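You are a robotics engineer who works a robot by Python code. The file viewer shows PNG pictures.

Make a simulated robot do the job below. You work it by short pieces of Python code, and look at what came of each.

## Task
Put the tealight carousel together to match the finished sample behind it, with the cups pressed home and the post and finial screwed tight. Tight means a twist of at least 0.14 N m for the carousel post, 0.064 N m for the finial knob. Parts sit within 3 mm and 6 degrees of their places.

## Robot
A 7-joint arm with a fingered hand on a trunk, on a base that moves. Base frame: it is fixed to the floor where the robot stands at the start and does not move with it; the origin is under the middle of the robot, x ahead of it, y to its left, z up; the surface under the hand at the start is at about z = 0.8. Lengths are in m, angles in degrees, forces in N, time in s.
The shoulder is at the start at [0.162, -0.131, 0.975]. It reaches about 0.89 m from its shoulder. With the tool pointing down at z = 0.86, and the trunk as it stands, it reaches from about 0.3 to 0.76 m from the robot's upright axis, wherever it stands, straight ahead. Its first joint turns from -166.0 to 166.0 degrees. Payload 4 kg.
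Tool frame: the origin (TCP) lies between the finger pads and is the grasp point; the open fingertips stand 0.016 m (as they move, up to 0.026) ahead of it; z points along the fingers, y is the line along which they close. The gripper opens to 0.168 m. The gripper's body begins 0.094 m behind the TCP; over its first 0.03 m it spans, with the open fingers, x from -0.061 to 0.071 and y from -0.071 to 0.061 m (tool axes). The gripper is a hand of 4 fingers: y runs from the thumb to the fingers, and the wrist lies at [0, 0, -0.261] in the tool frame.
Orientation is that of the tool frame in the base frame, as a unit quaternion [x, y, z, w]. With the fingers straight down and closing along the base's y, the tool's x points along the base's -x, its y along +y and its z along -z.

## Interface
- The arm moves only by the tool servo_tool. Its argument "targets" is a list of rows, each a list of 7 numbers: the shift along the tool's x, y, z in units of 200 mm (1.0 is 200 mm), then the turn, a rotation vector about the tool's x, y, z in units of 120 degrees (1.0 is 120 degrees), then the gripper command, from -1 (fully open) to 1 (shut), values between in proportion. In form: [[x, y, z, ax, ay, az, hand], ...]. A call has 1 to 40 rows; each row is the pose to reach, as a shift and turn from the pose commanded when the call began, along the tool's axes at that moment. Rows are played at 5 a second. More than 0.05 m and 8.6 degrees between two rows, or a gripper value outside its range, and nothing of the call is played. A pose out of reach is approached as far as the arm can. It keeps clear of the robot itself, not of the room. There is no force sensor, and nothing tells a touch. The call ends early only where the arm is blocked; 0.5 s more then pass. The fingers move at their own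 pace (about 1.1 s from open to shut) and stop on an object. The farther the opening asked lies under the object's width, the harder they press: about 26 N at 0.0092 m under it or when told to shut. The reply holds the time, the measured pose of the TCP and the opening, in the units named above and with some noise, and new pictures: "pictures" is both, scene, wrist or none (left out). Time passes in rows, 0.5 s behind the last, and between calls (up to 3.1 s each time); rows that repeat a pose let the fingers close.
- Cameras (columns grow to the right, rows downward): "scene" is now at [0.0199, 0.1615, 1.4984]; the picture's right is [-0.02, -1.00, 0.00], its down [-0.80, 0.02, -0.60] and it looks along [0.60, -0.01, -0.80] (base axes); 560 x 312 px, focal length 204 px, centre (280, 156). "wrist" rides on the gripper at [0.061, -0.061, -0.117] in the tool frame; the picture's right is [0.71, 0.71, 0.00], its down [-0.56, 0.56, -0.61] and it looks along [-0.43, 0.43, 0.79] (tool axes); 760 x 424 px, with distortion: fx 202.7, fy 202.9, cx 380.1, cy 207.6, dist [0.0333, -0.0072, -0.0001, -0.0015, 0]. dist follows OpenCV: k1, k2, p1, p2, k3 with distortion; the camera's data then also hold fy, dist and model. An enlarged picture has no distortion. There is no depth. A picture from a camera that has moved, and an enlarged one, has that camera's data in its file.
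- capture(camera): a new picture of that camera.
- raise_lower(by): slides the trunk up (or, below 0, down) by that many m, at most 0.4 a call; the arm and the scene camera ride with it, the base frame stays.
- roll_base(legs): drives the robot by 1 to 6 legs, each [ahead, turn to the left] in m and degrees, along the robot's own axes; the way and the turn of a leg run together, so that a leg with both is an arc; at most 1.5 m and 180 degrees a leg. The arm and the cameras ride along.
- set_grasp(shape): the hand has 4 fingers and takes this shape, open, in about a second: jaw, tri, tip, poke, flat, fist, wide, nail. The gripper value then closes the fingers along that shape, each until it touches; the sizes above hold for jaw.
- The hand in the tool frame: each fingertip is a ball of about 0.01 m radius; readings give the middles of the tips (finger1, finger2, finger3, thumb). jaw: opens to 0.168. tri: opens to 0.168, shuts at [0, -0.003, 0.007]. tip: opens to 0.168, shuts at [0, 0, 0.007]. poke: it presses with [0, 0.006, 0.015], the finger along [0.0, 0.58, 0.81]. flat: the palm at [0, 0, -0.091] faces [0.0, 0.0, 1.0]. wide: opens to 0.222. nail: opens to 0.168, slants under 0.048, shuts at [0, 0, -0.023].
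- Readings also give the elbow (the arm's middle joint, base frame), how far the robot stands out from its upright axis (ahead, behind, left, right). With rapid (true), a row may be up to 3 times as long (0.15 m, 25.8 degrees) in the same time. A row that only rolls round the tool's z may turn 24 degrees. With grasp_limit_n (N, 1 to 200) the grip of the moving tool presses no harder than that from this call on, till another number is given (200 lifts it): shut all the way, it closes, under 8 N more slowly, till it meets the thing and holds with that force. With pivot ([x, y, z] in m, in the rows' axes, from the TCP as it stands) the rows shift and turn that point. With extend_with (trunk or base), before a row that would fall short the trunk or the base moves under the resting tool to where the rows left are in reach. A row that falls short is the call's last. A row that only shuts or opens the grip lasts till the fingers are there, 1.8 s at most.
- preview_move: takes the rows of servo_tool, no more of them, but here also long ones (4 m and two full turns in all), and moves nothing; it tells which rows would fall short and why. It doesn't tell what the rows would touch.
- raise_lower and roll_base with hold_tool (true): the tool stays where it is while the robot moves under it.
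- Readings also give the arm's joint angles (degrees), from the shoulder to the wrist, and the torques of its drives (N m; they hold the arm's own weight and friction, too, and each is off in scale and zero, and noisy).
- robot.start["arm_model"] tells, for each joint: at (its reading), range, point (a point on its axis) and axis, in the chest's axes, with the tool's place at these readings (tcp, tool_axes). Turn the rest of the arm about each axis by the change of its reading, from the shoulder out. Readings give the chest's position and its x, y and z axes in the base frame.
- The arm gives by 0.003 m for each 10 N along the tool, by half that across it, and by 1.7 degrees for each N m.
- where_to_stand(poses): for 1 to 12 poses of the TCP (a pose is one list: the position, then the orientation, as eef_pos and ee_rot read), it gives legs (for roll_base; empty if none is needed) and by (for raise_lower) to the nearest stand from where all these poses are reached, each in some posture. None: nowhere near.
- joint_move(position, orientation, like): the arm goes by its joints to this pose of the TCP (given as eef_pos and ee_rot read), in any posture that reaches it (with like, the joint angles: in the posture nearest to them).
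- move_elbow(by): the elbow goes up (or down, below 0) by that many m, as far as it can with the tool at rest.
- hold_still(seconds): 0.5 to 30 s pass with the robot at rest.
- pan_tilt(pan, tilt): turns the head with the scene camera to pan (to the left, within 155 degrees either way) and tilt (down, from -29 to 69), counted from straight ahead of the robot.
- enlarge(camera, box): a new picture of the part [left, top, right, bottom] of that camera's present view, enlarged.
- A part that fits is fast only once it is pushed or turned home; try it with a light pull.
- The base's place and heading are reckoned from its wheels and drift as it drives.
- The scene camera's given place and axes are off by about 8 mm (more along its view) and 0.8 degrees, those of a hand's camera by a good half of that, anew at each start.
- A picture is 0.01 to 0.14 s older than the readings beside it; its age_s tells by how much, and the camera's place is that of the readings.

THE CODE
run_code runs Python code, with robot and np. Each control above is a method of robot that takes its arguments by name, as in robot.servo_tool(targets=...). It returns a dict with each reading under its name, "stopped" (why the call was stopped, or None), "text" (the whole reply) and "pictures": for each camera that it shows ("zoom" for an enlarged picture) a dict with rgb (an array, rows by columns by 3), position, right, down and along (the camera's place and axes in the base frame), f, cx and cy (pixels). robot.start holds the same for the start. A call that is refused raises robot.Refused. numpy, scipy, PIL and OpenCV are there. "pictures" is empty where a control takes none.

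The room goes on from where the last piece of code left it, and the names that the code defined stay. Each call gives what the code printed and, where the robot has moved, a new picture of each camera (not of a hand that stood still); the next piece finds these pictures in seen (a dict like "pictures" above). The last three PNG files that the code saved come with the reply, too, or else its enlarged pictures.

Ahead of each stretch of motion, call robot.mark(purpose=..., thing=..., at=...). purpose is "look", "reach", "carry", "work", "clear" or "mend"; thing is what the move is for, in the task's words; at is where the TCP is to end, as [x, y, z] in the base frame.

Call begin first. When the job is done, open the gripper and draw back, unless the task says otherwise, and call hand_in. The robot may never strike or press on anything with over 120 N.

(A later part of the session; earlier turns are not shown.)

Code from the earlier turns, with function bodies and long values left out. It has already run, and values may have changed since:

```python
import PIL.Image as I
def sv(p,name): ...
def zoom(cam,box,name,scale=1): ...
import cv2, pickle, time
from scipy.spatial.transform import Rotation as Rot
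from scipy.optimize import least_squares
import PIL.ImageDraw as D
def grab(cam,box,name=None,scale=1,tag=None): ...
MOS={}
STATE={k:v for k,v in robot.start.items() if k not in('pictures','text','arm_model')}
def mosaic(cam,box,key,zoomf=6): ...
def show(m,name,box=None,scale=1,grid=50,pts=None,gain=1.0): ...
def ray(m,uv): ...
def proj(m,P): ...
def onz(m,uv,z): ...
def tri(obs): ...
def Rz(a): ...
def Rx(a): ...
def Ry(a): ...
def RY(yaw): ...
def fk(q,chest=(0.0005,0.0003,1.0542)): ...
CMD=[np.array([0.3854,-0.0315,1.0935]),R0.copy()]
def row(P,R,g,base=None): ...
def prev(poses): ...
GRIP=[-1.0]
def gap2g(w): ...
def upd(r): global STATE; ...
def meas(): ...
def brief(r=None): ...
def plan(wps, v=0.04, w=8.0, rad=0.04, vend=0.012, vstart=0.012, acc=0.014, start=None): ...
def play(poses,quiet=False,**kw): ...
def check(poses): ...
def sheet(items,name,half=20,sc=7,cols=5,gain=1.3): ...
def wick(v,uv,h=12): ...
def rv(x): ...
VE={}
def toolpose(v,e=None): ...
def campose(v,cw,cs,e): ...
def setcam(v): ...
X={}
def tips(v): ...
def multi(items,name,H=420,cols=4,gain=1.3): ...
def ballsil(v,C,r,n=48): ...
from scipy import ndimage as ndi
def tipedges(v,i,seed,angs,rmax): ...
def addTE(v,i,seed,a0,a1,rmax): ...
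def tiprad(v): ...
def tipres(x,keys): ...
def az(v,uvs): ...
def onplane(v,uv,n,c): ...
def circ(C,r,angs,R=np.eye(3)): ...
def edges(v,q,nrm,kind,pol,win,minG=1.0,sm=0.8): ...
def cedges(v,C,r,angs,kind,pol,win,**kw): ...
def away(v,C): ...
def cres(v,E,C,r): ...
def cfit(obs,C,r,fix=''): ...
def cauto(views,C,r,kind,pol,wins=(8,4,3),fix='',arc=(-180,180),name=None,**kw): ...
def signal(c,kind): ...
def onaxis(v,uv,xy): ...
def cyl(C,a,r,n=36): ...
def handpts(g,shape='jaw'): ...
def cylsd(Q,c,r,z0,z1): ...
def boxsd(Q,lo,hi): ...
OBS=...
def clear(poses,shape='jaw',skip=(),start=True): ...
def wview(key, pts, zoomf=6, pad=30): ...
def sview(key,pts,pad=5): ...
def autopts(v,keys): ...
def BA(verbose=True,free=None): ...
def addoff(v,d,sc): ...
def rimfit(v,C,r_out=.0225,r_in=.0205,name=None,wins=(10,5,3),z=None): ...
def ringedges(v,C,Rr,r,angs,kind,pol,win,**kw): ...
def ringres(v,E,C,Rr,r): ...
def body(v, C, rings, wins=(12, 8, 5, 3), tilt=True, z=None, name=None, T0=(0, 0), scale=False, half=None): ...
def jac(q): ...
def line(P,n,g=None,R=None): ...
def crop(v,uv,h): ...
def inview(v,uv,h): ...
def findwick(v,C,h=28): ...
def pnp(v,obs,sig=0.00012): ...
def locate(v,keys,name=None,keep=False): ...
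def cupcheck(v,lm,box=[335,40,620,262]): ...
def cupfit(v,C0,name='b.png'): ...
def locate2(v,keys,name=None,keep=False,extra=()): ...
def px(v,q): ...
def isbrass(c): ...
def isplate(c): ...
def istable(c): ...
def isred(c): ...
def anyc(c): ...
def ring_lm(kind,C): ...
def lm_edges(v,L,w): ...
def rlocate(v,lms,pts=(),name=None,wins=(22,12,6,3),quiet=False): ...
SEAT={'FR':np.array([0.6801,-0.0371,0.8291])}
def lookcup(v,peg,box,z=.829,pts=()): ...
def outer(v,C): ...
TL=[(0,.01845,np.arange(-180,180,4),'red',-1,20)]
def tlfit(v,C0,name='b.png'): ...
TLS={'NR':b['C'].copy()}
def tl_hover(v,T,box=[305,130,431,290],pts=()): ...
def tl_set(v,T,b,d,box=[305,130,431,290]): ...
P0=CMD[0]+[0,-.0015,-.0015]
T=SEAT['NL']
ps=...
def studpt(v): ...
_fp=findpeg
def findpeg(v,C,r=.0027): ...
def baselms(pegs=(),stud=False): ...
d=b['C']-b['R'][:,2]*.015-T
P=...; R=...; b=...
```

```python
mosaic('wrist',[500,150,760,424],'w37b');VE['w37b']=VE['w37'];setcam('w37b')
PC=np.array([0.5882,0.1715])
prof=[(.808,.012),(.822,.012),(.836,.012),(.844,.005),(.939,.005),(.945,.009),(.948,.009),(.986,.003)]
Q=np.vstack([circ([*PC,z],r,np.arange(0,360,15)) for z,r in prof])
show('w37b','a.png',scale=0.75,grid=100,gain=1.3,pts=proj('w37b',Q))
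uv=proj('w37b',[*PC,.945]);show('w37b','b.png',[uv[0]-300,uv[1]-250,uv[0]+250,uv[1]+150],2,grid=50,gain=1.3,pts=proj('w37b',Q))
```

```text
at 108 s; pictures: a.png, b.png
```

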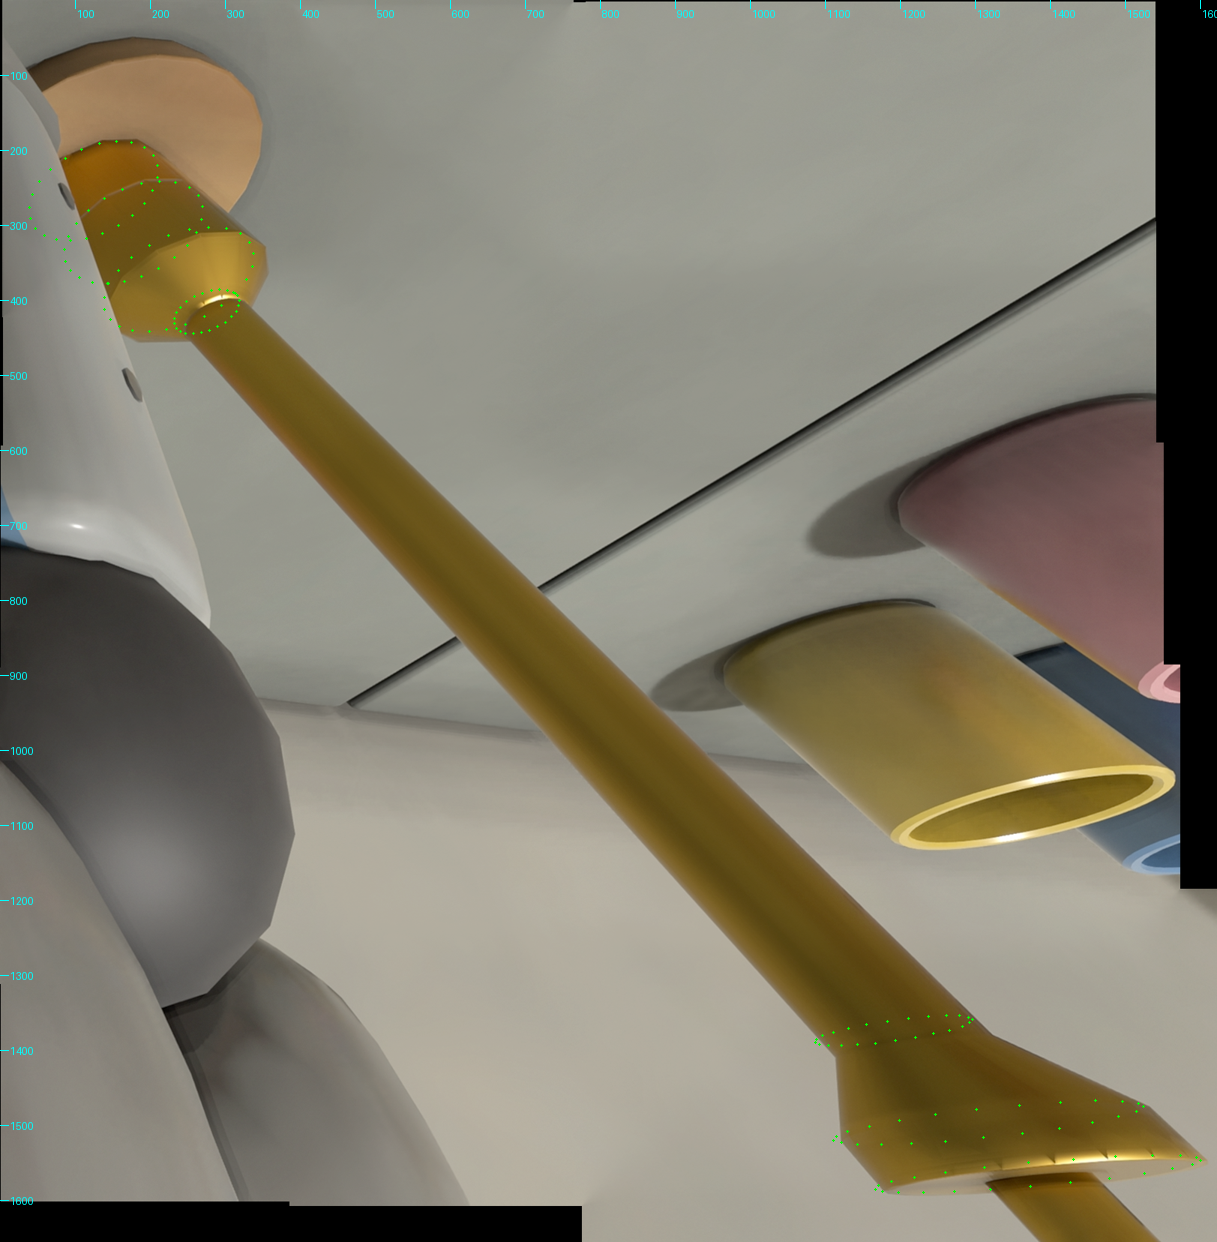

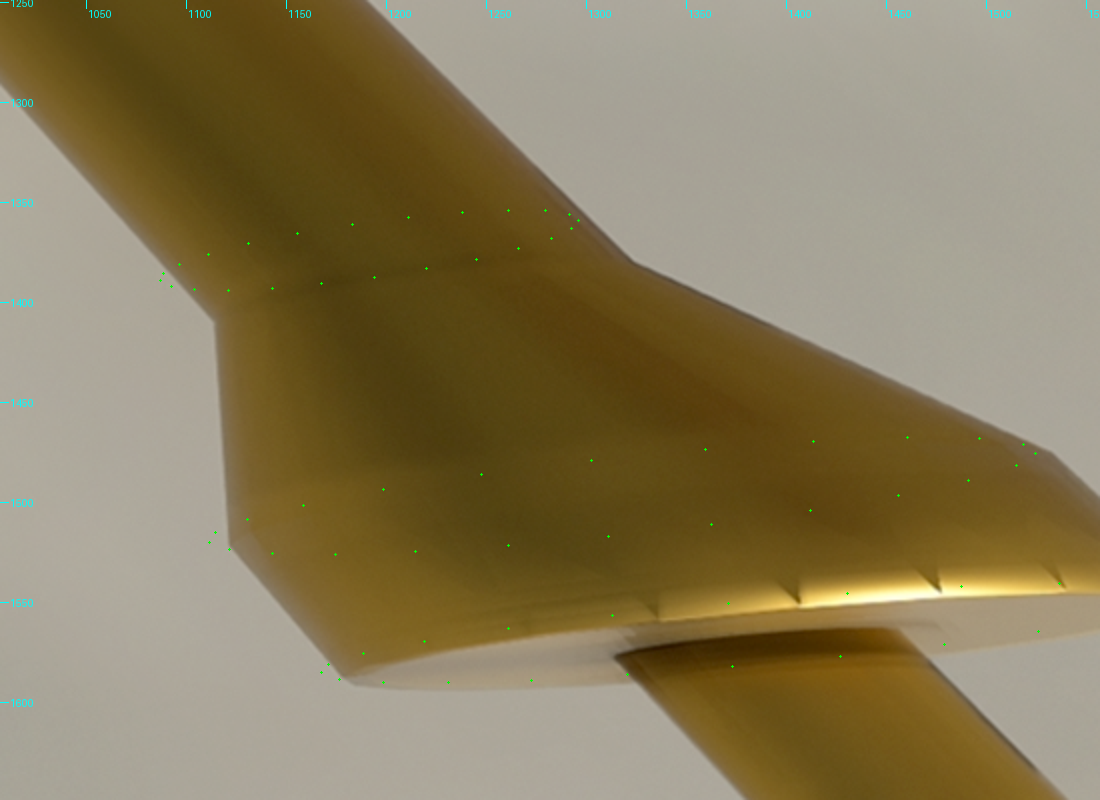

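```python
TLS['NL']=b['C'].copy()
g=gap2g(0.05);robot.mark(purpose='clear',thing='tealight',at=[0.597,0.045,0.9])
play([(CMD[0],CMD[1],g)],quiet=True)
x0,y0=CMD[0][:2]
ps=plan([([x0,y0,0.875],None,None),([x0,y0+.01,1.035],RY(25),None),([PC[0],PC[1],1.04],RY(68),gap2g(.042)),([PC[0],PC[1],0.99],RY(72),None),([PC[0],PC[1],0.953],None,None)],rad=[0.02,0.05,0.03,0.02],vend=0.006,v=0.045)
clear(ps[:-5])
if check(ps):
    robot.mark(purpose='reach',thing='carousel post',at=[*PC,0.953]);play(ps)
```

```text
clear: {'post': 26, 'sample': 54, 'wall': 101, 'rack': 99, 'pots': 292, 'finial': 274}
19 rows: every row is in reach
t 113.2 P [0.587  0.1718 0.9535] err mm [-1.2  0.3  0.5] rot err [ 0.07 -0.09 -0.14] gap 0.0413 stopped None
  q [3.0, -29.7, 20.2, 91.8, 0.3, 67.8, -135.6] tau [0.96, -0.28, -12.2, -5.59, 0.04, -0.1, 0.0] chest [-0.0005, -0.0, 1.0535] base [0.0025, 0.0016, -0.2]
  tips [[0.0302, 0.0001, 0.0075], [0.0, 0.0306, 0.007], [-0.0315, -0.0002, 0.0074], [0.0, -0.0296, 0.0074]]
at 113 s; pictures: scene, wrist
```

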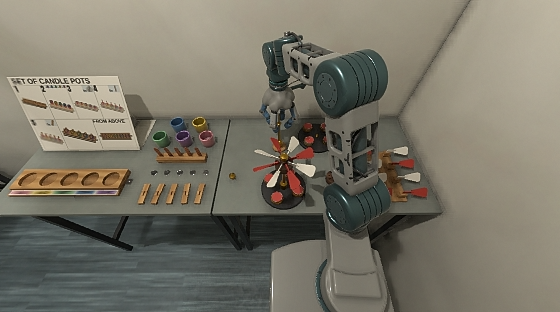

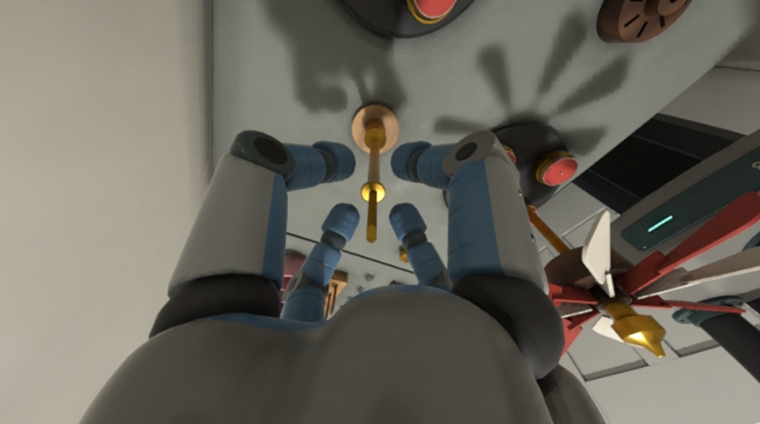

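```python
def rev(prof,n=36,ph=0): return np.vstack([circ([0,0,z],r,ph+np.arange(n)*360/n) for z,r in prof])
def hull_edges(v,Q,part,w,step=8):
    q=proj(v,Q).astype(np.float32);h=cv2.convexHull(q)[:,0].astype(float);c=h.mean(0);pts=[];ns=[]
    seg=np.roll(h,-1,0)-h;L=np.linalg.norm(seg,axis=1);s=np.r_[0,np.cumsum(L)]
    for t in np.arange(0,s[-1],step):
        i=np.searchsorted(s,t,'right')-1;p=h[i]+seg[i]*(t-s[i])/L[i];n=np.array([seg[i][1],-seg[i][0]])/L[i];n*=np.sign(n@(p-c));pts.append(p);ns.append(n)
    pts=np.array(pts);ns=np.array(ns);H,W=MOS[v]['rgb'].shape[:2];ok=(pts[:,0]>w+8)&(pts[:,0]<W-w-8)&(pts[:,1]>w+8)&(pts[:,1]<H-w-8)
    E=[];N=[]
    if ok.sum()==0: return np.zeros((0,2)),np.zeros((0,2))
    pts=pts[ok];ns=ns[ok];lo=np.floor(pts.min(0)-w-8).astype(int);hi=np.ceil(pts.max(0)+w+8).astype(int)
    sg=cv2.GaussianBlur(signal(np.asarray(I.fromarray(MOS[v]['rgb']).crop([*lo,*hi])),part['kind']),(0,0),.8);t=np.arange(-w,w+.01,.25)
    for p,n in zip(pts,ns):
        pr=np.mean([ndi.map_coordinates(sg,[p[1]-lo[1]-.5+t*n[1]+k*n[0],p[0]-lo[0]-.5+t*n[0]-k*n[1]],order=1) for k in(-1.5,0,1.5)],0)
        g=np.gradient(pr,t);g=np.abs(g) if part['pol']==0 else g*part['pol']
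        e=p+t[:,None]*n;d=part.get('d',5);good=part['ins'](px(v,e-d*n))&part['out'](px(v,e+d*n));gg=g*good;k=gg.argmax()
        if gg[k]<part.get('minG',1.) or k<2 or k>len(t)-3 or g[k]<g[k-1] or g[k]<g[k+1]: continue
        a=b=k
        while a>0 and g[a-1]>.5*g[k]: a-=1
        while b<len(t)-1 and g[b+1]>.5*g[k]: b+=1
        ww=g[a:b+1]-.5*g[k];E.append(p+n*(ww*t[a:b+1]).sum()/ww.sum());N.append(n)
    return np.array(E).reshape(-1,2),np.array(N).reshape(-1,2)
def notbrass(c): return (c[:,0]-c[:,2]<0.3*c[:,0])&(c.max(1)>3)
def solid(views,C,Rr,parts,wins=(14,8,4,3),sp=(.005,.005,.005),sr=(2,2,1e-3),name=None,sc=1,box=None):
    C=np.array(C,float);x=np.zeros(6);sp=np.array(sp);sr=np.radians(sr)
    for w in wins:
        Rx_=rv(x[3:])@Rr;Es=[(v,p,*hull_edges(v,p['Q']@Rx_.T+C+x[:3],p,w*(.5 if v[0]=='s' else 1)+.5,p.get('step',8)/(3 if v[0]=='s' else 1))) for v in views for p in parts if w<=p.get('wmax',99)]
        def f(x,det=False):
            Rx_=rv(x[3:])@Rr;rs=[(E*N).sum(1)-(N@proj(v,p['Q']@Rx_.T+C+x[:3]).T).max(1)+p.get('bias',0) if len(E) else np.zeros(0) for v,p,E,N in Es]
            if det: return [(len(r),round(float(np.median(r)),1) if len(r) else 0) for r in rs],float(np.median(np.abs(np.concatenate(rs))))
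            r=np.concatenate(rs);s_=max(.8,w/4);return np.r_[np.sign(r)*np.sqrt(np.log1p((r/s_)**2))*s_/1.5,x[:3]/sp,x[3:]/sr]
        s=least_squares(f,x,x_scale=[1e-3]*3+[.02]*3);x=s.x
    Rx_=rv(x[3:])@Rr;det,res=f(x,True);cov=np.linalg.inv(s.jac.T@s.jac)
    if name:
        v=views[0];E=np.vstack([e[2] for e in Es if e[0]==v]);hh=[cv2.convexHull(proj(v,p['Q']@Rx_.T+C+x[:3]).astype(np.float32))[:,0] for p in parts]
        al=np.vstack(hh);bx=box or [*(al.min(0)-40),*(al.max(0)+40)];bx=[int(t) for t in bx];sc_=min(sc*3,1000/(bx[3]-bx[1]),1400/(bx[2]-bx[0]))
        show(v,name,bx,sc_,grid=50,pts=E,gain=1.3);im=I.open(name);d=D.Draw(im)
        for h in hh: d.line([tuple(q) for q in (np.vstack([h,h[:1]])-bx[:2])*sc_],fill=(255,0,255))
        im.save(name)
    return dict(C=C+x[:3],R=Rx_,rot=np.round(np.degrees(Rot.from_matrix(Rx_).as_rotvec()),2),det=det,res=round(res,2),sd=np.round(np.sqrt(np.diag(cov))*np.r_[1000,1000,1000,57,57,57],2))
def bp(prof,**k): return dict(dict(Q=rev(prof),kind='brass',pol=-1,ins=isbrass,out=notbrass),**k)
# post frame: origin at its bottom centre
POSTP=[bp([(0,.0122),(.030,.0122),(.036,.005)]),bp([(.036,.005),(.132,.005)]),bp([(.132,.005),(.137,.009),(.140,.009)],step=4),bp([(.140,.003),(.185,.003),(.186,.0022)],step=5)]
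mosaic('wrist',[312,0,438,250],'w38');setcam('w38')
rlocate('w38',baselms(),[],None)
s_=solid(['w38'],[*PC,.808],np.eye(3),POSTP[1:],name='a.png',sr=(.3,.3,1e-3));print(s_)
s2=solid(['w37b','w38','w0','s0'],[*PC,.808],np.eye(3),POSTP[1:],sr=(.3,.3,1e-3));print(s2)
P,R=toolpose('w38');print('collar - tool',s_['C']+s_['R'][:,2]*.1385-P)
```

```text
w38 located [ 0.02  0.42 -0.29] [ 0.02 -0.01  0.  ] sd [0.4  0.2  0.48] ([(6, 0.9)], [])
{'C': array([0.5871, 0.1726, 0.8041]), 'R': array([[ 1.    ,  0.    , -0.0048],
       [ 0.    ,  0.9999,  0.014 ],
       [ 0.0048, -0.014 ,  0.9999]]), 'rot': array([-0.8 , -0.27,  0.  ]), 'det': [(2, -0.3), (67, -0.4), (103, -0.7)], 'res': 0.77, 'sd': array([0.25, 0.34, 0.32, 0.14, 0.09, 0.  ])}
{'C': array([0.5876, 0.1716, 0.8084]), 'R': array([[ 1.    ,  0.    ,  0.0023],
       [ 0.    ,  1.    , -0.0012],
       [-0.0023,  0.0012,  1.    ]]), 'rot': array([0.07, 0.13, 0.  ]), 'det': [(284, -1.8), (117, -0.2), (21, -0.9), (4, -1.5), (47, -0.9), (78, -1.3), (47, -1.1), (26, -0.9), (39, -0.9), (55, -0.9), (36, -0.6), (62, -0.7)], 'res': 1.03, 'sd': array([0.08, 0.18, 0.02, 0.08, 0.04, 0.  ])}
collar - tool [-0.0006  0.0023 -0.0106]
at 113 s; pictures: a.png
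```

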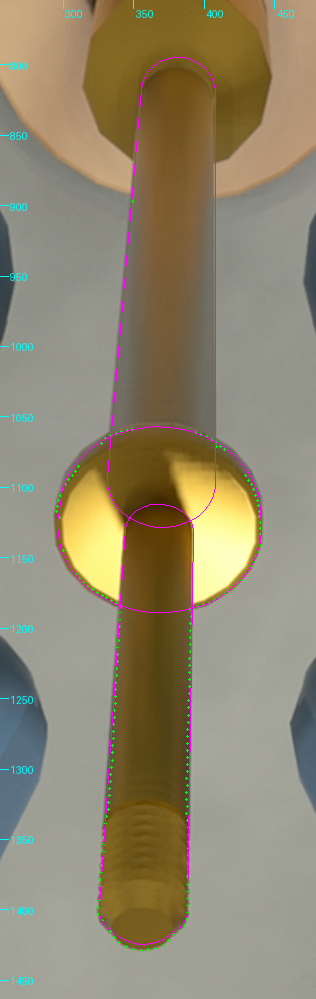

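```python
def notblue(c): return (c[:,2]-c[:,0]<8)&(c.max(1)>3)
def warm(c): return (c[:,0]-c[:,2]>0.12*c[:,0])&(c.max(1)>3)
def lp(prof,**k): return dict(dict(Q=rev(prof),kind='B',pol=0,ins=warm,out=notbrass,d=4),**k)
POSTP=[dict(lp([(0,.0122),(.030,.0122),(.036,.005)]),out=anyc),lp([(.036,.005),(.132,.005)]),lp([(.132,.005),(.137,.009),(.140,.009)],step=4),lp([(.140,.003),(.185,.003),(.186,.0022)],step=5)]
s2=solid(['w37b','w38','w0','s0'],[*PC,.808],np.eye(3),POSTP,sr=(.3,.3,1e-3),wins=(8,4,3));print(s2)
s_=solid(['w38'],[*PC,.808],np.eye(3),POSTP,name='a.png',sr=(.3,.3,1e-3),wins=(10,6,4,3));print(s_)
P,R=toolpose('w38');print('collar - tool',s_['C']+s_['R'][:,2]*.1385-P)
```

```text
{'C': array([0.5877, 0.1715, 0.8082]), 'R': array([[ 1.    ,  0.    ,  0.0014],
       [ 0.    ,  1.    , -0.0012],
       [-0.0014,  0.0012,  1.    ]]), 'rot': array([0.07, 0.08, 0.  ]), 'det': [(52, -0.3), (333, -1.5), (211, 0.0), (33, 0.1), (37, 1.3), (44, -0.5), (61, -0.1), (104, -0.2), (30, 0.3), (46, -0.4), (27, -0.7), (40, -0.5), (28, 0.8), (62, -0.5), (50, -0.4), (58, -0.4)], 'res': 0.71, 'sd': array([0.03, 0.07, 0.01, 0.02, 0.01, 0.  ])}
{'C': array([0.5874, 0.1724, 0.8068]), 'R': array([[ 1.    ,  0.    , -0.0015],
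       [ 0.    ,  1.    ,  0.003 ],
       [ 0.0015, -0.003 ,  1.    ]]), 'rot': array([-0.17, -0.08,  0.  ]), 'det': [(29, 1.6), (42, 0.0), (88, 0.0), (105, -0.0)], 'res': 0.15, 'sd': array([0.07, 0.12, 0.21, 0.06, 0.04, 0.  ])}
collar - tool [ 0.0002  0.0006 -0.0079]
at 113 s; pictures: a.png
```

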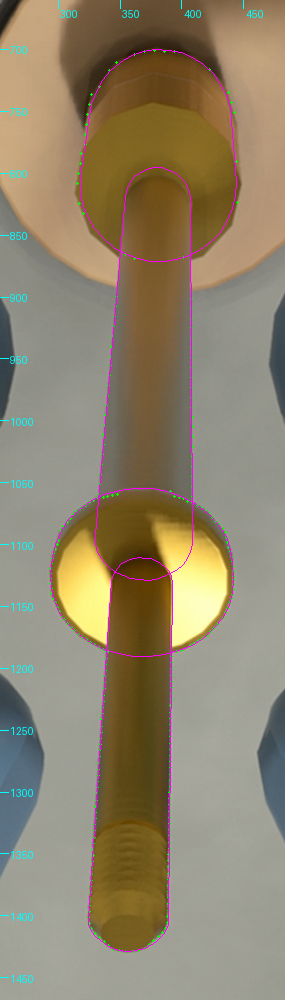

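```python
POSTP[0]=dict(lp([(0,.0126),(.030,.0126),(.036,.005)]),out=anyc)
P0=CMD[0]+[0,0,-.0007];c=CMD[1]
play([(P0,c,1.0)],grasp_limit_n=25)
robot.mark(purpose='carry',thing='carousel post',at=[.6393,.0031,0.97])
play([(P0+[0,0,z],c,1.0) for z in(.004,.012,.024,.04,.052)])
def postfit(v,C0,R0_=np.eye(3),name='a.png',wins=(24,14,8,4,3)):
    s_=solid([v],C0,R0_,POSTP,name=name,sr=(1.5,1.5,1e-3),wins=wins);P,R=toolpose(v);s_['held']=R.T@(s_['C']-P);s_['heldR']=R.T@s_['R'];s_['col']=R.T@(s_['C']+s_['R'][:,2]*.1385-P)
    print(v,'tool',P,'bottom',s_['C'],'tilt',s_['rot'][:2],'in hand: bottom',s_['held'],'collar',s_['col'],s_['det'],s_['res']);return s_
mosaic('wrist',[312,60,438,250],'w39');setcam('w39');P,R=toolpose('w39');s_=postfit('w39',P-[0,0,.1445])
```

```text
t 115.2 P [0.5888 0.1708 0.952 ] err mm [ 0.6 -0.7 -0.3] rot err [-0.13  0.19 -0.23] gap 0.0134 stopped None
  q [3.0, -29.5, 20.5, 91.6, 0.3, 67.9, -135.6] tau [0.46, 0.09, -12.83, -6.6, -0.07, -0.11, 0.0] chest [-0.0004, -0.0, 1.0534] base [0.0025, 0.0016, -0.2]
  tips [[0.0158, 0.0001, 0.0074], [0.0005, 0.0148, 0.0069], [-0.0144, 0.0001, 0.0056], [0.0006, -0.0153, 0.0063]]
t 117.3 P [0.5885 0.1712 1.0055] err mm [ 0.3 -0.3  1.2] rot err [-0.16  0.03 -0.23] gap 0.0138 stopped None
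  q [1.8, -27.9, 18.1, 84.1, 0.5, 77.6, -136.2] tau [0.58, -0.01, -12.42, -6.51, -0.07, -0.09, 0.02] chest [-0.0004, 0.0001, 1.0534] base [0.0025, 0.0016, -0.2]
  tips [[0.0158, 0.0001, 0.0074], [0.0005, 0.0148, 0.0069], [-0.0144, 0.0001, 0.0056], [0.0006, -0.0153, 0.0063]]
w39 tool [0.5885 0.1712 1.0055] bottom [0.5898 0.1718 0.8593] tilt [ 0. -1.] in hand: bottom [-0.0014 -0.001   0.1462] collar [-0.0003  0.0013  0.0077] [(58, 0.8), (26, 0.2), (13, -0.7), (123, 0.0)] 0.34
at 117 s; pictures: scene, wrist, a.png
```

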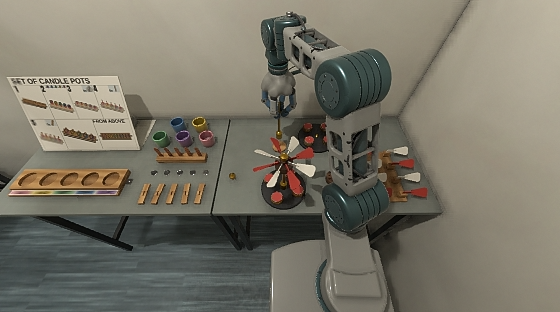

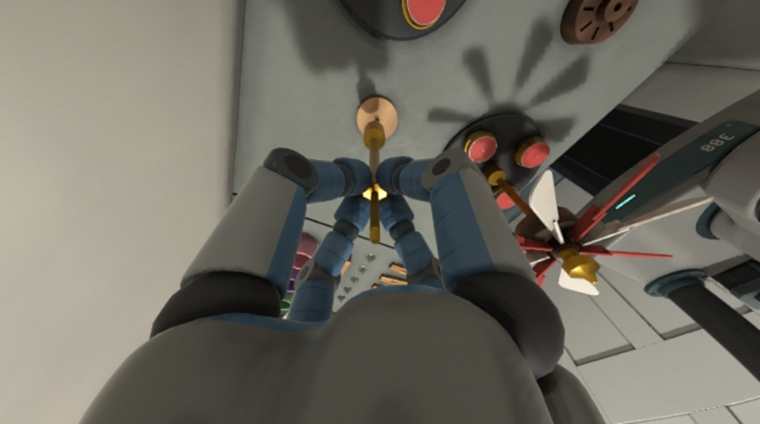

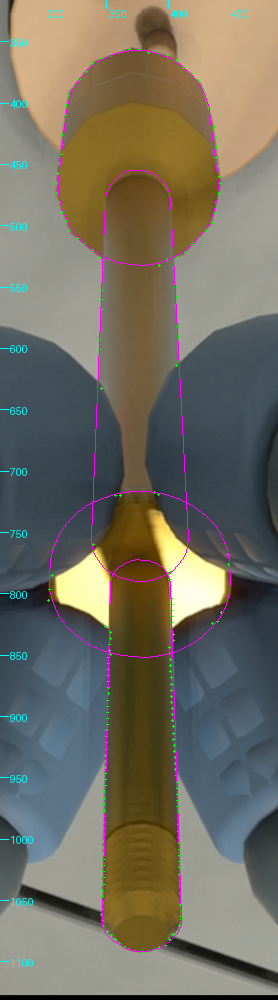

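```python
sview('s39',[s_['C'],s_['C']+[0,0,.14]],pad=8)
s2=solid(['s39','w39'],s_['C'],s_['R'],POSTP,name='a.png',sr=(1.5,1.5,1e-3),wins=(8,4,3),sc=2);print(s2)
P,R=toolpose('w39');print(R.T@(s2['C']-P),R.T@(s2['C']+s2['R'][:,2]*.1385-P))
```

```text
{'C': array([0.5898, 0.1717, 0.8597]), 'R': array([[ 0.9999,  0.    , -0.0165],
       [-0.    ,  1.    , -0.0018],
       [ 0.0165,  0.0018,  0.9999]]), 'rot': array([ 0.11, -0.94, -0.  ]), 'det': [(35, 0.1), (55, -0.3), (11, -1.1), (43, -0.0), (58, 0.8), (28, 0.1), (12, 0.0), (122, -0.1)], 'res': 0.33, 'sd': array([0.06, 0.08, 0.12, 0.03, 0.03, 0.  ])}
[-0.0013 -0.001   0.1458] [0.     0.001  0.0073]
at 117 s; pictures: a.png
```

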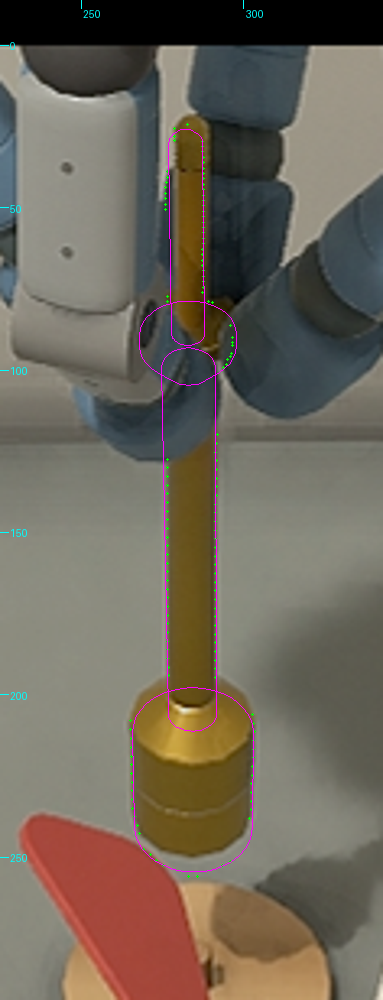

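```python
print(MOS['s39']['nom'],MOS['s0']['nom'],STATE['chest axes'])
mosaic('scene',[235,85,335,205],'s39b');setcam('s39b')
X['stand']=np.array([*PC,.808])
sheet(autopts('s39b',['sfin','swick1','swick2'])+[('post','s39b',proj('s39b',s2['C']+s2['R'][:,2]*.186)),('stand','s39b',proj('s39b',X['stand']))],'a.png',half=20,sc=7)
```

```text
{'position': array([0.0203, 0.1617, 1.4981]), 'right': array([-0.0195, -0.9998,  0.0002]), 'down': array([-0.8028,  0.0156, -0.596 ]), 'along': array([ 0.5959, -0.0118, -0.803 ])} {'position': array([0.0199, 0.1615, 1.4984]), 'right': array([-0.0195, -0.9998,  0.    ]), 'down': array([-0.8027,  0.0157, -0.5962]), 'along': array([ 0.5961, -0.0116, -0.8028])} [[1.0, 0.0, -0.0002], [0.0, 1.0, -0.0002], [0.0002, 0.0002, 1.0]]
at 117 s; pictures: a.png
```

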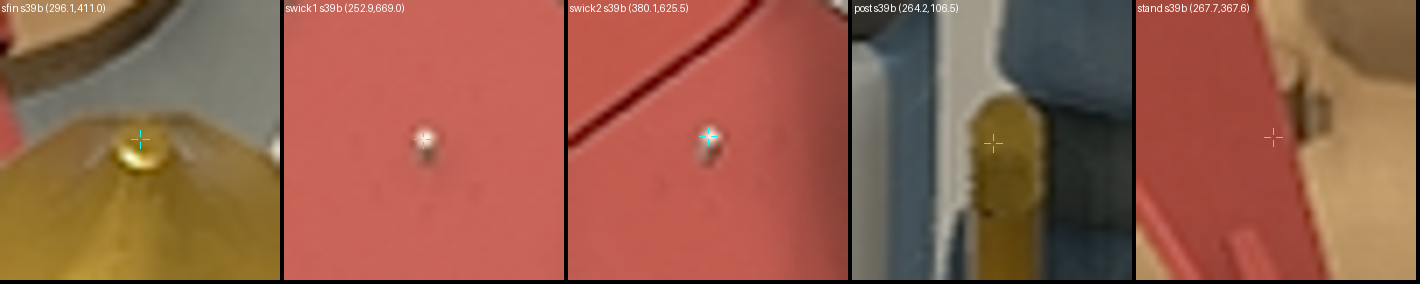

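```python
held=R.T@(s2['C']-P);heldR=R.T@s2['R'];ST=X['stud'].copy()
ax_=CMD[1]@heldR[:,2];Rn=rv(np.cross(ax_,[0,0,1]))@CMD[1]
tg=np.array([ST[0],ST[1],0.831])-Rn@held;print(tg)
ps=plan([([tg[0],tg[1],1.006],Rn,None),(tg,None,None)],rad=0.02,vend=0.005,v=0.03,acc=0.01)
OBS.pop('post');clear(ps)
if check(ps): play(ps)
mosaic('wrist',[290,20,470,250],'w40');setcam('w40');sview('s40',[[.64,0,.81],[.64,0,1.02]],pad=10)
rlocate('w40',baselms(),[],'b.png');P,R=toolpose('w40');s_=postfit('w40',P+R@held,R@heldR,wins=(10,6,4,3))
s2=solid(['s40','w40'],s_['C'],s_['R'],POSTP,name='c.png',sr=(1.5,1.5,1e-3),wins=(12,8,4,3),sc=2);print(s2);print('bottom - stud',1000*(s_['C']-ST),1000*(s2['C']-ST))
```

```text
[0.6404 0.0029 0.9768]
clear: {'sample': 58, 'wall': 74, 'rack': 171, 'pots': 270, 'finial': 262}
10 rows: every row is in reach
t 119.8 P [0.641  0.0038 0.9778] err mm [0.6 0.9 1. ] rot err [-0.24 -0.07  0.02] gap 0.0139 stopped None
  q [15.1, -21.8, 24.6, 80.5, 1.3, 76.0, -156.5] tau [0.26, -0.14, -14.07, -6.49, 0.11, -0.05, -0.03] chest [-0.0004, -0.0, 1.0535] base [0.0025, 0.0016, -0.2]
  tips [[0.0159, 0.0, 0.0057], [0.0005, 0.0148, 0.0069], [-0.0144, 0.0001, 0.0056], [0.0006, -0.0153, 0.0063]]
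w40 located [ 0.69  0.07 -0.28] [-0.01  0.01 -0.  ] sd [0.16 0.19 0.3 ] ([(18, 0.2), (14, 0.5), (20, 0.6), (52, 2.0)], [])
w40 tool [0.6417 0.0039 0.9775] bottom [0.6404 0.0025 0.8317] tilt [-0.72  0.08] in hand: bottom [-0.0003 -0.001   0.1459] collar [-0.0001  0.0011  0.0074] [(56, 0.6), (25, 0.3), (16, 0.1), (118, -0.2)] 0.36
{'C': array([0.6406, 0.002 , 0.8325]), 'R': array([[ 1.    , -0.0044,  0.0025],
       [ 0.0044,  0.9999,  0.0106],
       [-0.0025, -0.0106,  0.9999]]), 'rot': array([-0.61,  0.14,  0.25]), 'det': [(45, -0.9), (40, 0.1), (33, -0.4), (3, 0.0), (55, 0.4), (25, 0.1), (17, 0.2), (118, -0.5)], 'res': 0.68, 'sd': array([0.07, 0.11, 0.17, 0.06, 0.04, 0.  ])}
bottom - stud [ 1.0915 -0.6139  7.6422] [ 1.2892 -1.0952  8.4948]
at 120 s; pictures: scene, wrist, b.png, a.png, c.png
```

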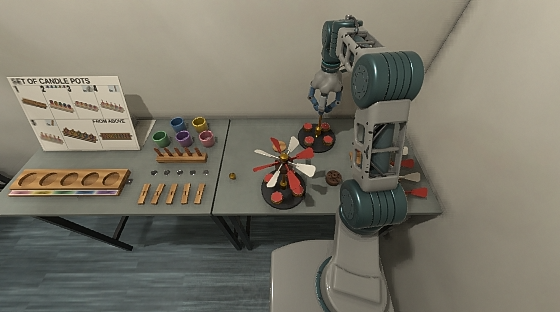

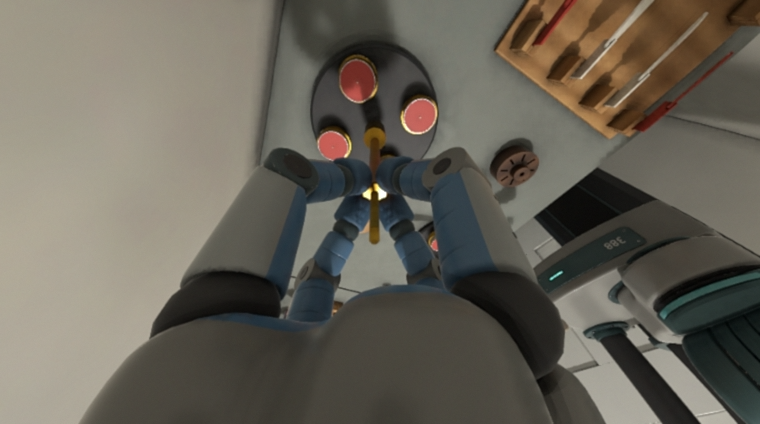

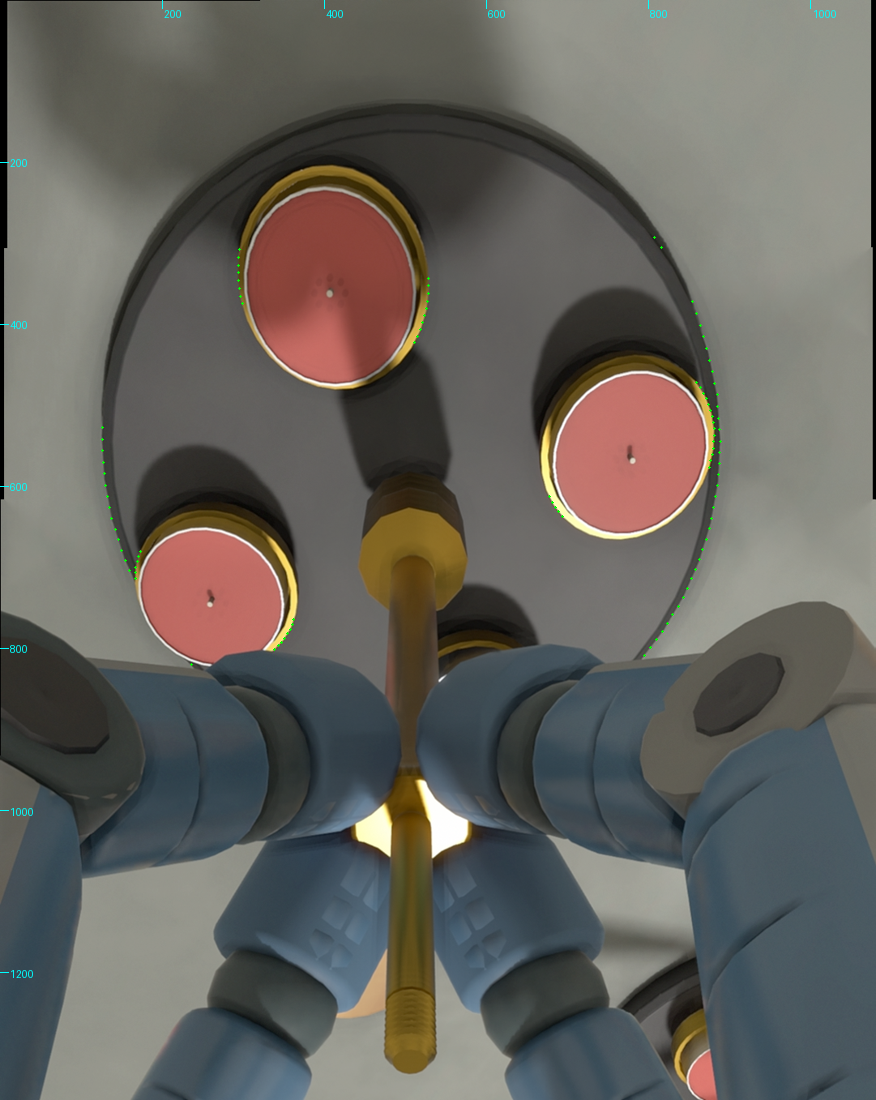

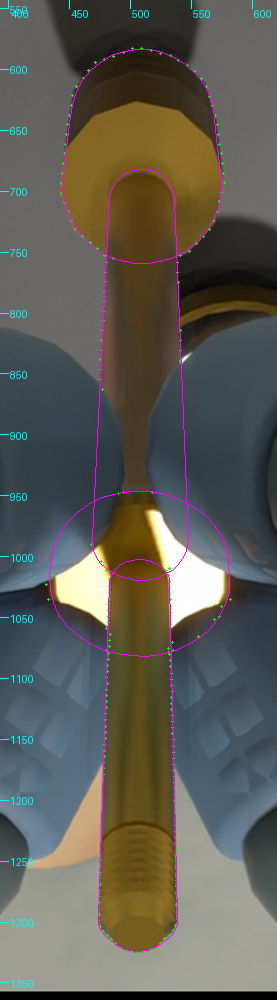

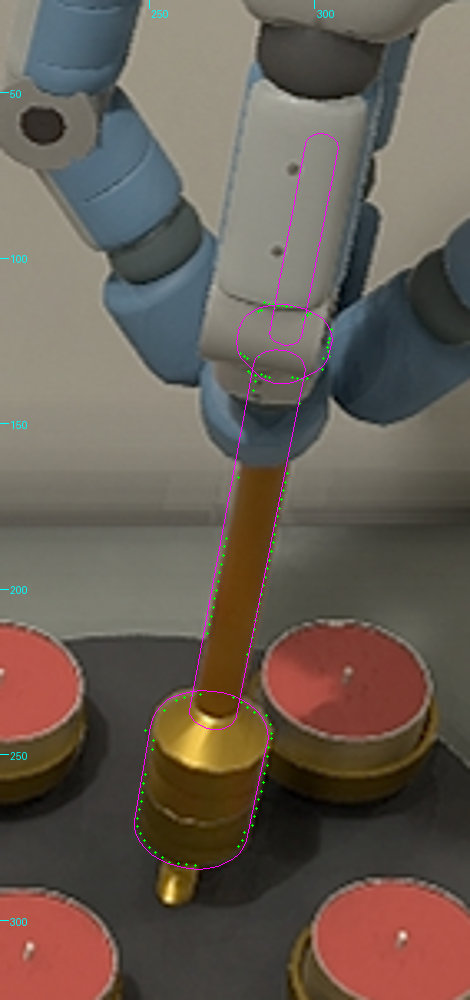

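```python
STUD=[lp([(0,.0038),(.0105,.004),(.012,.003)],step=3)]
sS=solid(['s40'],[ST[0],ST[1],.812],np.eye(3),[dict(STUD[0],kind='lum',pol=-1,d=2)],sp=(.0005,.003,.0005),sr=(1e-3,1e-3,1e-3),wins=(6,4,3));print(sS['C'],sS['det'])
PF=[dict(POSTP[0],kind='brass',pol=-1,out=notbrass,d=2),dict(POSTP[1],kind='brass',pol=-1,d=2)]
sP=solid(['s40'],s_['C'],s_['R'],PF,sp=(.0005,.003,.002),sr=(1.5,.2,1e-3),wins=(8,4,3));print(sP['C'],sP['rot'],sP['det'])
Q=np.vstack([circ([ST[0],ST[1],z],.004,np.arange(0,360,20)) for z in(.812,)]+[circ(sP['C'],.0126,np.arange(0,360,10)),circ(sP['C']+sP['R'][:,2]*.03,.0126,np.arange(0,360,10))]+[np.array([[ST[0],ST[1],z] for z in np.arange(.81,.94,.004)])])
uv=proj('s40',ST);show('s40','a.png',[uv[0]-50,uv[1]-120,uv[0]+70,uv[1]+30],7,grid=0,pts=proj('s40',Q),gain=1.4)
```

```text
[0.6394 0.0029 0.8121] [(12, -0.1)]
[0.6405 0.0014 0.8331] [-0.77  0.1   0.25] [(25, -0.2), (50, -0.4)]
at 120 s; pictures: a.png
```

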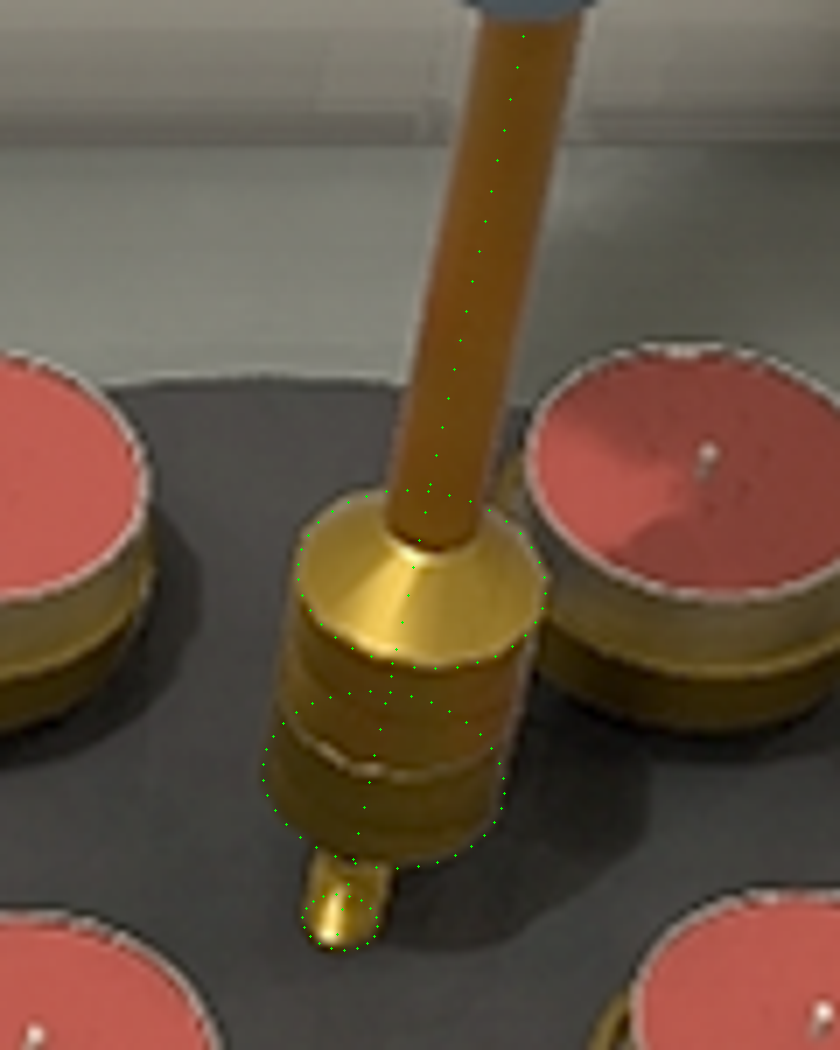

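```python
bot=np.array([0.6405,0.0018,0.8328]);P,R=toolpose('w40');held=R.T@(bot-P)
dR=Rx(0.6)@Ry(-0.1);Rn=dR@CMD[1];Pn=CMD[0]+(np.eye(3)-dR)@(bot-P)+[-.0011,.0012,0]
robot.mark(purpose='work',thing='carousel post',at=[.6393,.0031,0.958])
play([(Pn-[0,0,z],Rn,1.0) for z in(.002,.005,.008,.011,.014)])
def postlook(k,name='a.png',z0=None):
    v='s'+k;sview(v,[[.64,0,.81],[.64,0,.9]],pad=5);P,R=meas();C0=P+R@held
    if z0: C0=np.array([ST[0],ST[1],z0])
    sP=solid([v],C0,np.eye(3),PF,sp=(.0001,.003,.004),sr=(1.5,.2,1e-3),wins=(10,6,4,3));print('scene: bottom',sP['C'],sP['rot'],sP['det'],'hand says',P+R@held)
    Q=np.vstack([circ(sP['C']+sP['R'][:,2]*h,.0126,np.arange(0,360,10)) for h in(0,.03)]+[np.array([[ST[0],ST[1],z] for z in np.arange(.81,.94,.004)])])
    uv=proj(v,ST);show(v,name,[uv[0]-70,uv[1]-90,uv[0]+70,uv[1]+40],6,grid=0,pts=proj(v,Q),gain=1.5);return sP
sP=postlook('41')
```

```text
t 121.4 P [0.6391 0.0033 0.9645] err mm [0.1 0.8 1.7] rot err [-0.02  0.07  0.02] gap 0.0139 stopped None
  q [15.7, -21.7, 24.9, 82.8, -1.4, 73.3, -154.6] tau [0.44, 0.07, -14.02, -6.59, -0.05, -0.01, -0.01] chest [-0.0004, -0.0001, 1.0535] base [0.0025, 0.0016, -0.2]
  tips [[0.0159, 0.0, 0.0057], [0.0005, 0.0148, 0.0069], [-0.0144, 0.0001, 0.0056], [0.0006, -0.0153, 0.0063]]
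scene: bottom [0.6379 0.0029 0.8217] [-0.02  0.02 -0.  ] [(27, 0.1), (45, -0.6)] hand says [0.6379 0.0034 0.8198]
at 121 s; pictures: scene, wrist, a.png
```

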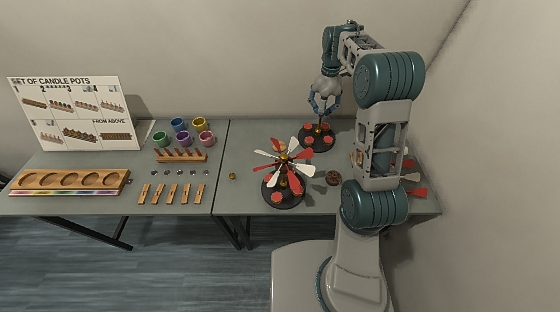

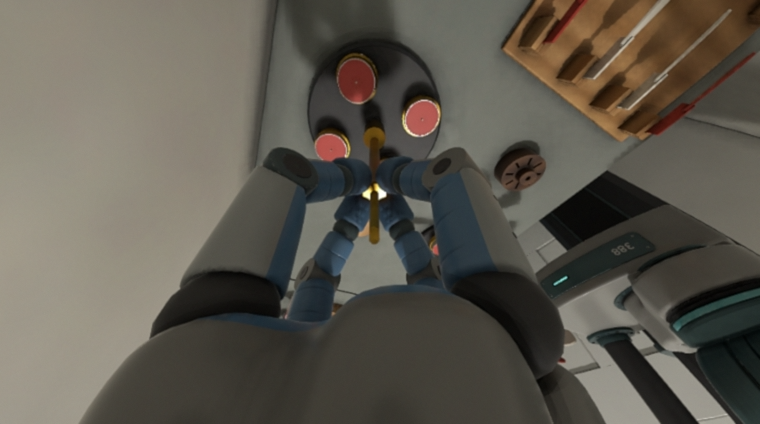

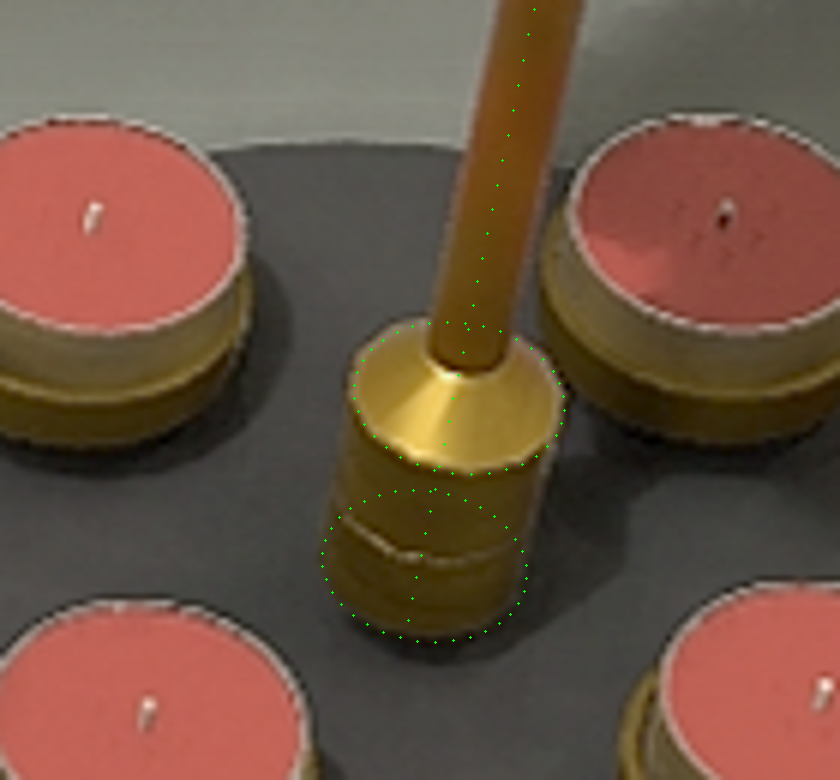

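```python
P0=CMD[0].copy()
play([(P0-[0,0,z],CMD[1],1.0) for z in(.003,.006)])
def postlook(k,name='a.png'):
    v='s'+k;sview(v,[[.64,0,.81],[.64,0,.9]],pad=5);P,R=meas();C0=np.array([ST[0],ST[1],max(.812,(P+R@held)[2])])
    sP=solid([v],C0,np.eye(3),PF,sp=(1e-5,.003,.004),sr=(1.5,.05,1e-3),wins=(10,6,4,3));print('scene: bottom',sP['C'],sP['rot'],sP['det'],'hand says',P+R@held)
    Q=np.vstack([circ(sP['C']+sP['R'][:,2]*h,.0126,np.arange(0,360,10)) for h in(0,.03)]+[circ([ST[0],ST[1],.812],.0126,np.arange(100,260,10))])
    uv=proj(v,ST);show(v,name,[uv[0]-70,uv[1]-90,uv[0]+70,uv[1]+40],6,grid=0,pts=proj(v,Q),gain=1.5);return sP
sP=postlook('42')
```

```text
t 122.3 P [0.6389 0.0032 0.961 ] err mm [-0.1  0.7  4.2] rot err [ 0.03 -0.19  0.18] gap 0.0135 stopped None
  q [15.8, -21.9, 24.9, 83.5, -1.4, 72.4, -154.7] tau [1.51, 0.91, -10.51, -4.25, 0.42, -0.01, -0.02] chest [-0.0011, -0.0002, 1.0538] base [0.0025, 0.0016, -0.2]
  tips [[0.0159, 0.0, 0.0057], [0.0005, 0.0148, 0.0069], [-0.0144, 0.0001, 0.0056], [0.0006, -0.0153, 0.0063]]
scene: bottom [0.6393 0.0028 0.8176] [-0.02  0.    0.  ] [(37, -0.3), (43, -0.6)] hand says [0.6383 0.0034 0.8163]
at 122 s; pictures: scene, wrist, a.png
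```

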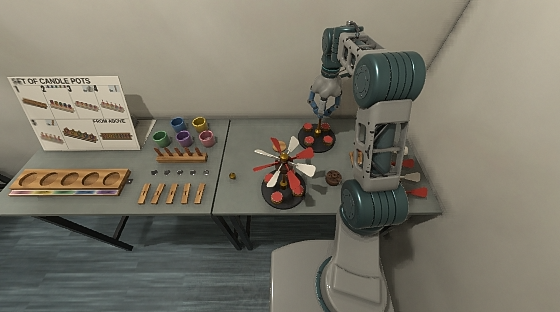

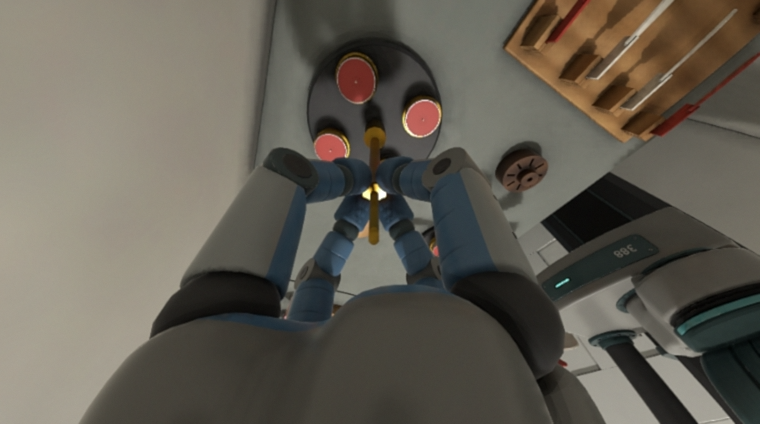

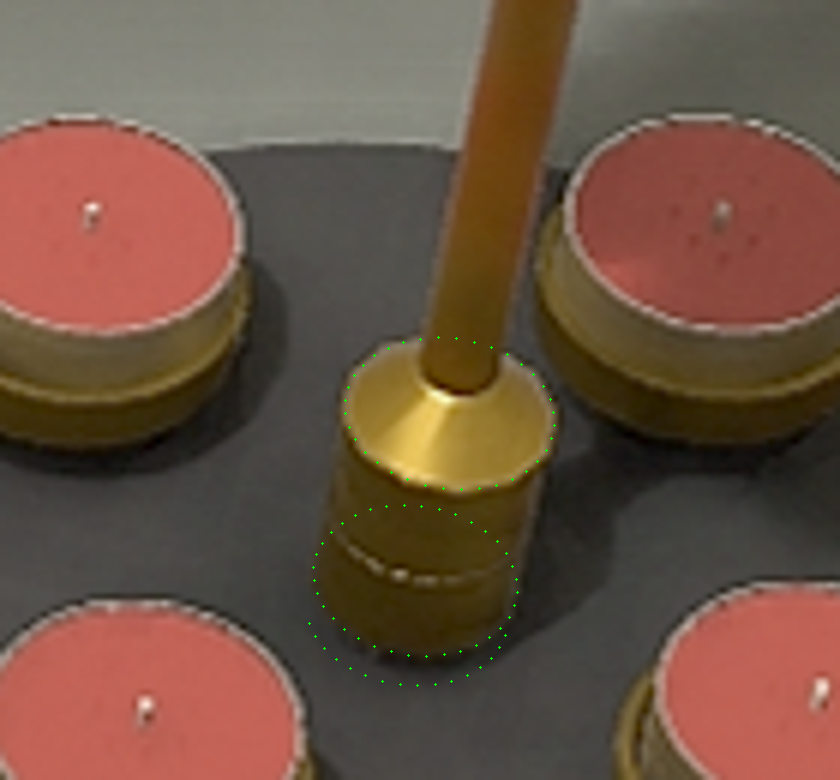

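```python
col=np.array([-0.0001,0.0011,0.0074])
def yawof(R): return np.degrees(np.arctan2(R[1,1],R[0,1]))-90
def roll(deg,pivot,step=22,dz=0,g=None,pre=(),post=(),ease=True,**kw):
    # pure roll about the tool's z through 'pivot' (tool frame); pre/post: grip values held before/after
    g=GRIP[0] if g is None else g;n=int(np.ceil(abs(deg)/step+(1 if ease else 0)))
    w=np.ones(n)
    if ease and n>2: w[0]=w[-1]=.5
    t=np.cumsum(w)/w.sum()
    rows=[[0,0,0,0,0,0,float(q)] for q in pre]+[[0,0,dz*u/.2,0,0,deg*u/120,float(g)] for u in t]+[[0,0,dz/.2,0,0,deg/120,float(q)] for q in post]
    pv=np.array([pivot[0],pivot[1],0.])
    r=upd(robot.servo_tool(targets=rows,pivot=list(map(float,pv)),**kw))
    Rn=CMD[1]@Rz(deg);CMD[0]=CMD[0]+CMD[1]@(pv+[0,0,dz])-Rn@pv;CMD[1]=Rn;GRIP[0]=rows[-1][6]
    if r['stopped'] or 'short' in r['text']: print('!!!',r['text'])
    brief();return r
Rn=RY(yawof(CMD[1]));print(yawof(CMD[1]),CMD[0]+CMD[1]@col)
Pn=np.array([ST[0],ST[1]-.0003,(CMD[0]+CMD[1]@col)[2]+.001])-Rn@col
play(line(Pn,2,R=Rn))
r=roll(312,col,step=18)
held=np.array([0,0,.1446]);sP=postlook('43')
```

```text
72.00468075352015 [0.6379 0.003  0.9494]
t 123.3 P [0.639  0.0032 0.961 ] err mm [-1.3  0.8  3.2] rot err [-0.09 -0.07  0.08] gap 0.0135 stopped None
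  q [15.9, -22.8, 24.1, 84.6, 0.5, 71.2, -155.9] tau [1.63, 1.15, -11.61, -5.89, 0.5, -0.66, -0.01] chest [-0.0012, -0.0002, 1.0536] base [0.0025, 0.0016, -0.2]
  tips [[0.0159, 0.0, 0.0057], [0.0005, 0.0148, 0.0069], [-0.0144, 0.0001, 0.0056], [0.0006, -0.0153, 0.0063]]
t 127.6 P [0.6382 0.0039 0.9594] err mm [-2.1  0.6  1.6] rot err [-0.04  0.16 -0.11] gap 0.0143 stopped None
  q [-22.2, 30.3, 25.9, 82.3, -0.2, 72.0, 142.4] tau [-1.05, -0.58, -12.35, -6.31, -0.46, -1.16, 0.01] chest [-0.0012, -0.0005, 1.054] base [0.0025, 0.0016, -0.2]
  tips [[0.0159, 0.0, 0.0057], [0.0005, 0.0148, 0.0069], [-0.0144, 0.0001, 0.0056], [0.0006, -0.0153, 0.0063]]
scene: bottom [0.6393 0.0027 0.8163] [-0.21  0.   -0.  ] [(25, -0.0), (37, -0.0)] hand says [0.6378 0.0038 0.8148]
at 128 s; pictures: scene, wrist, a.png
```

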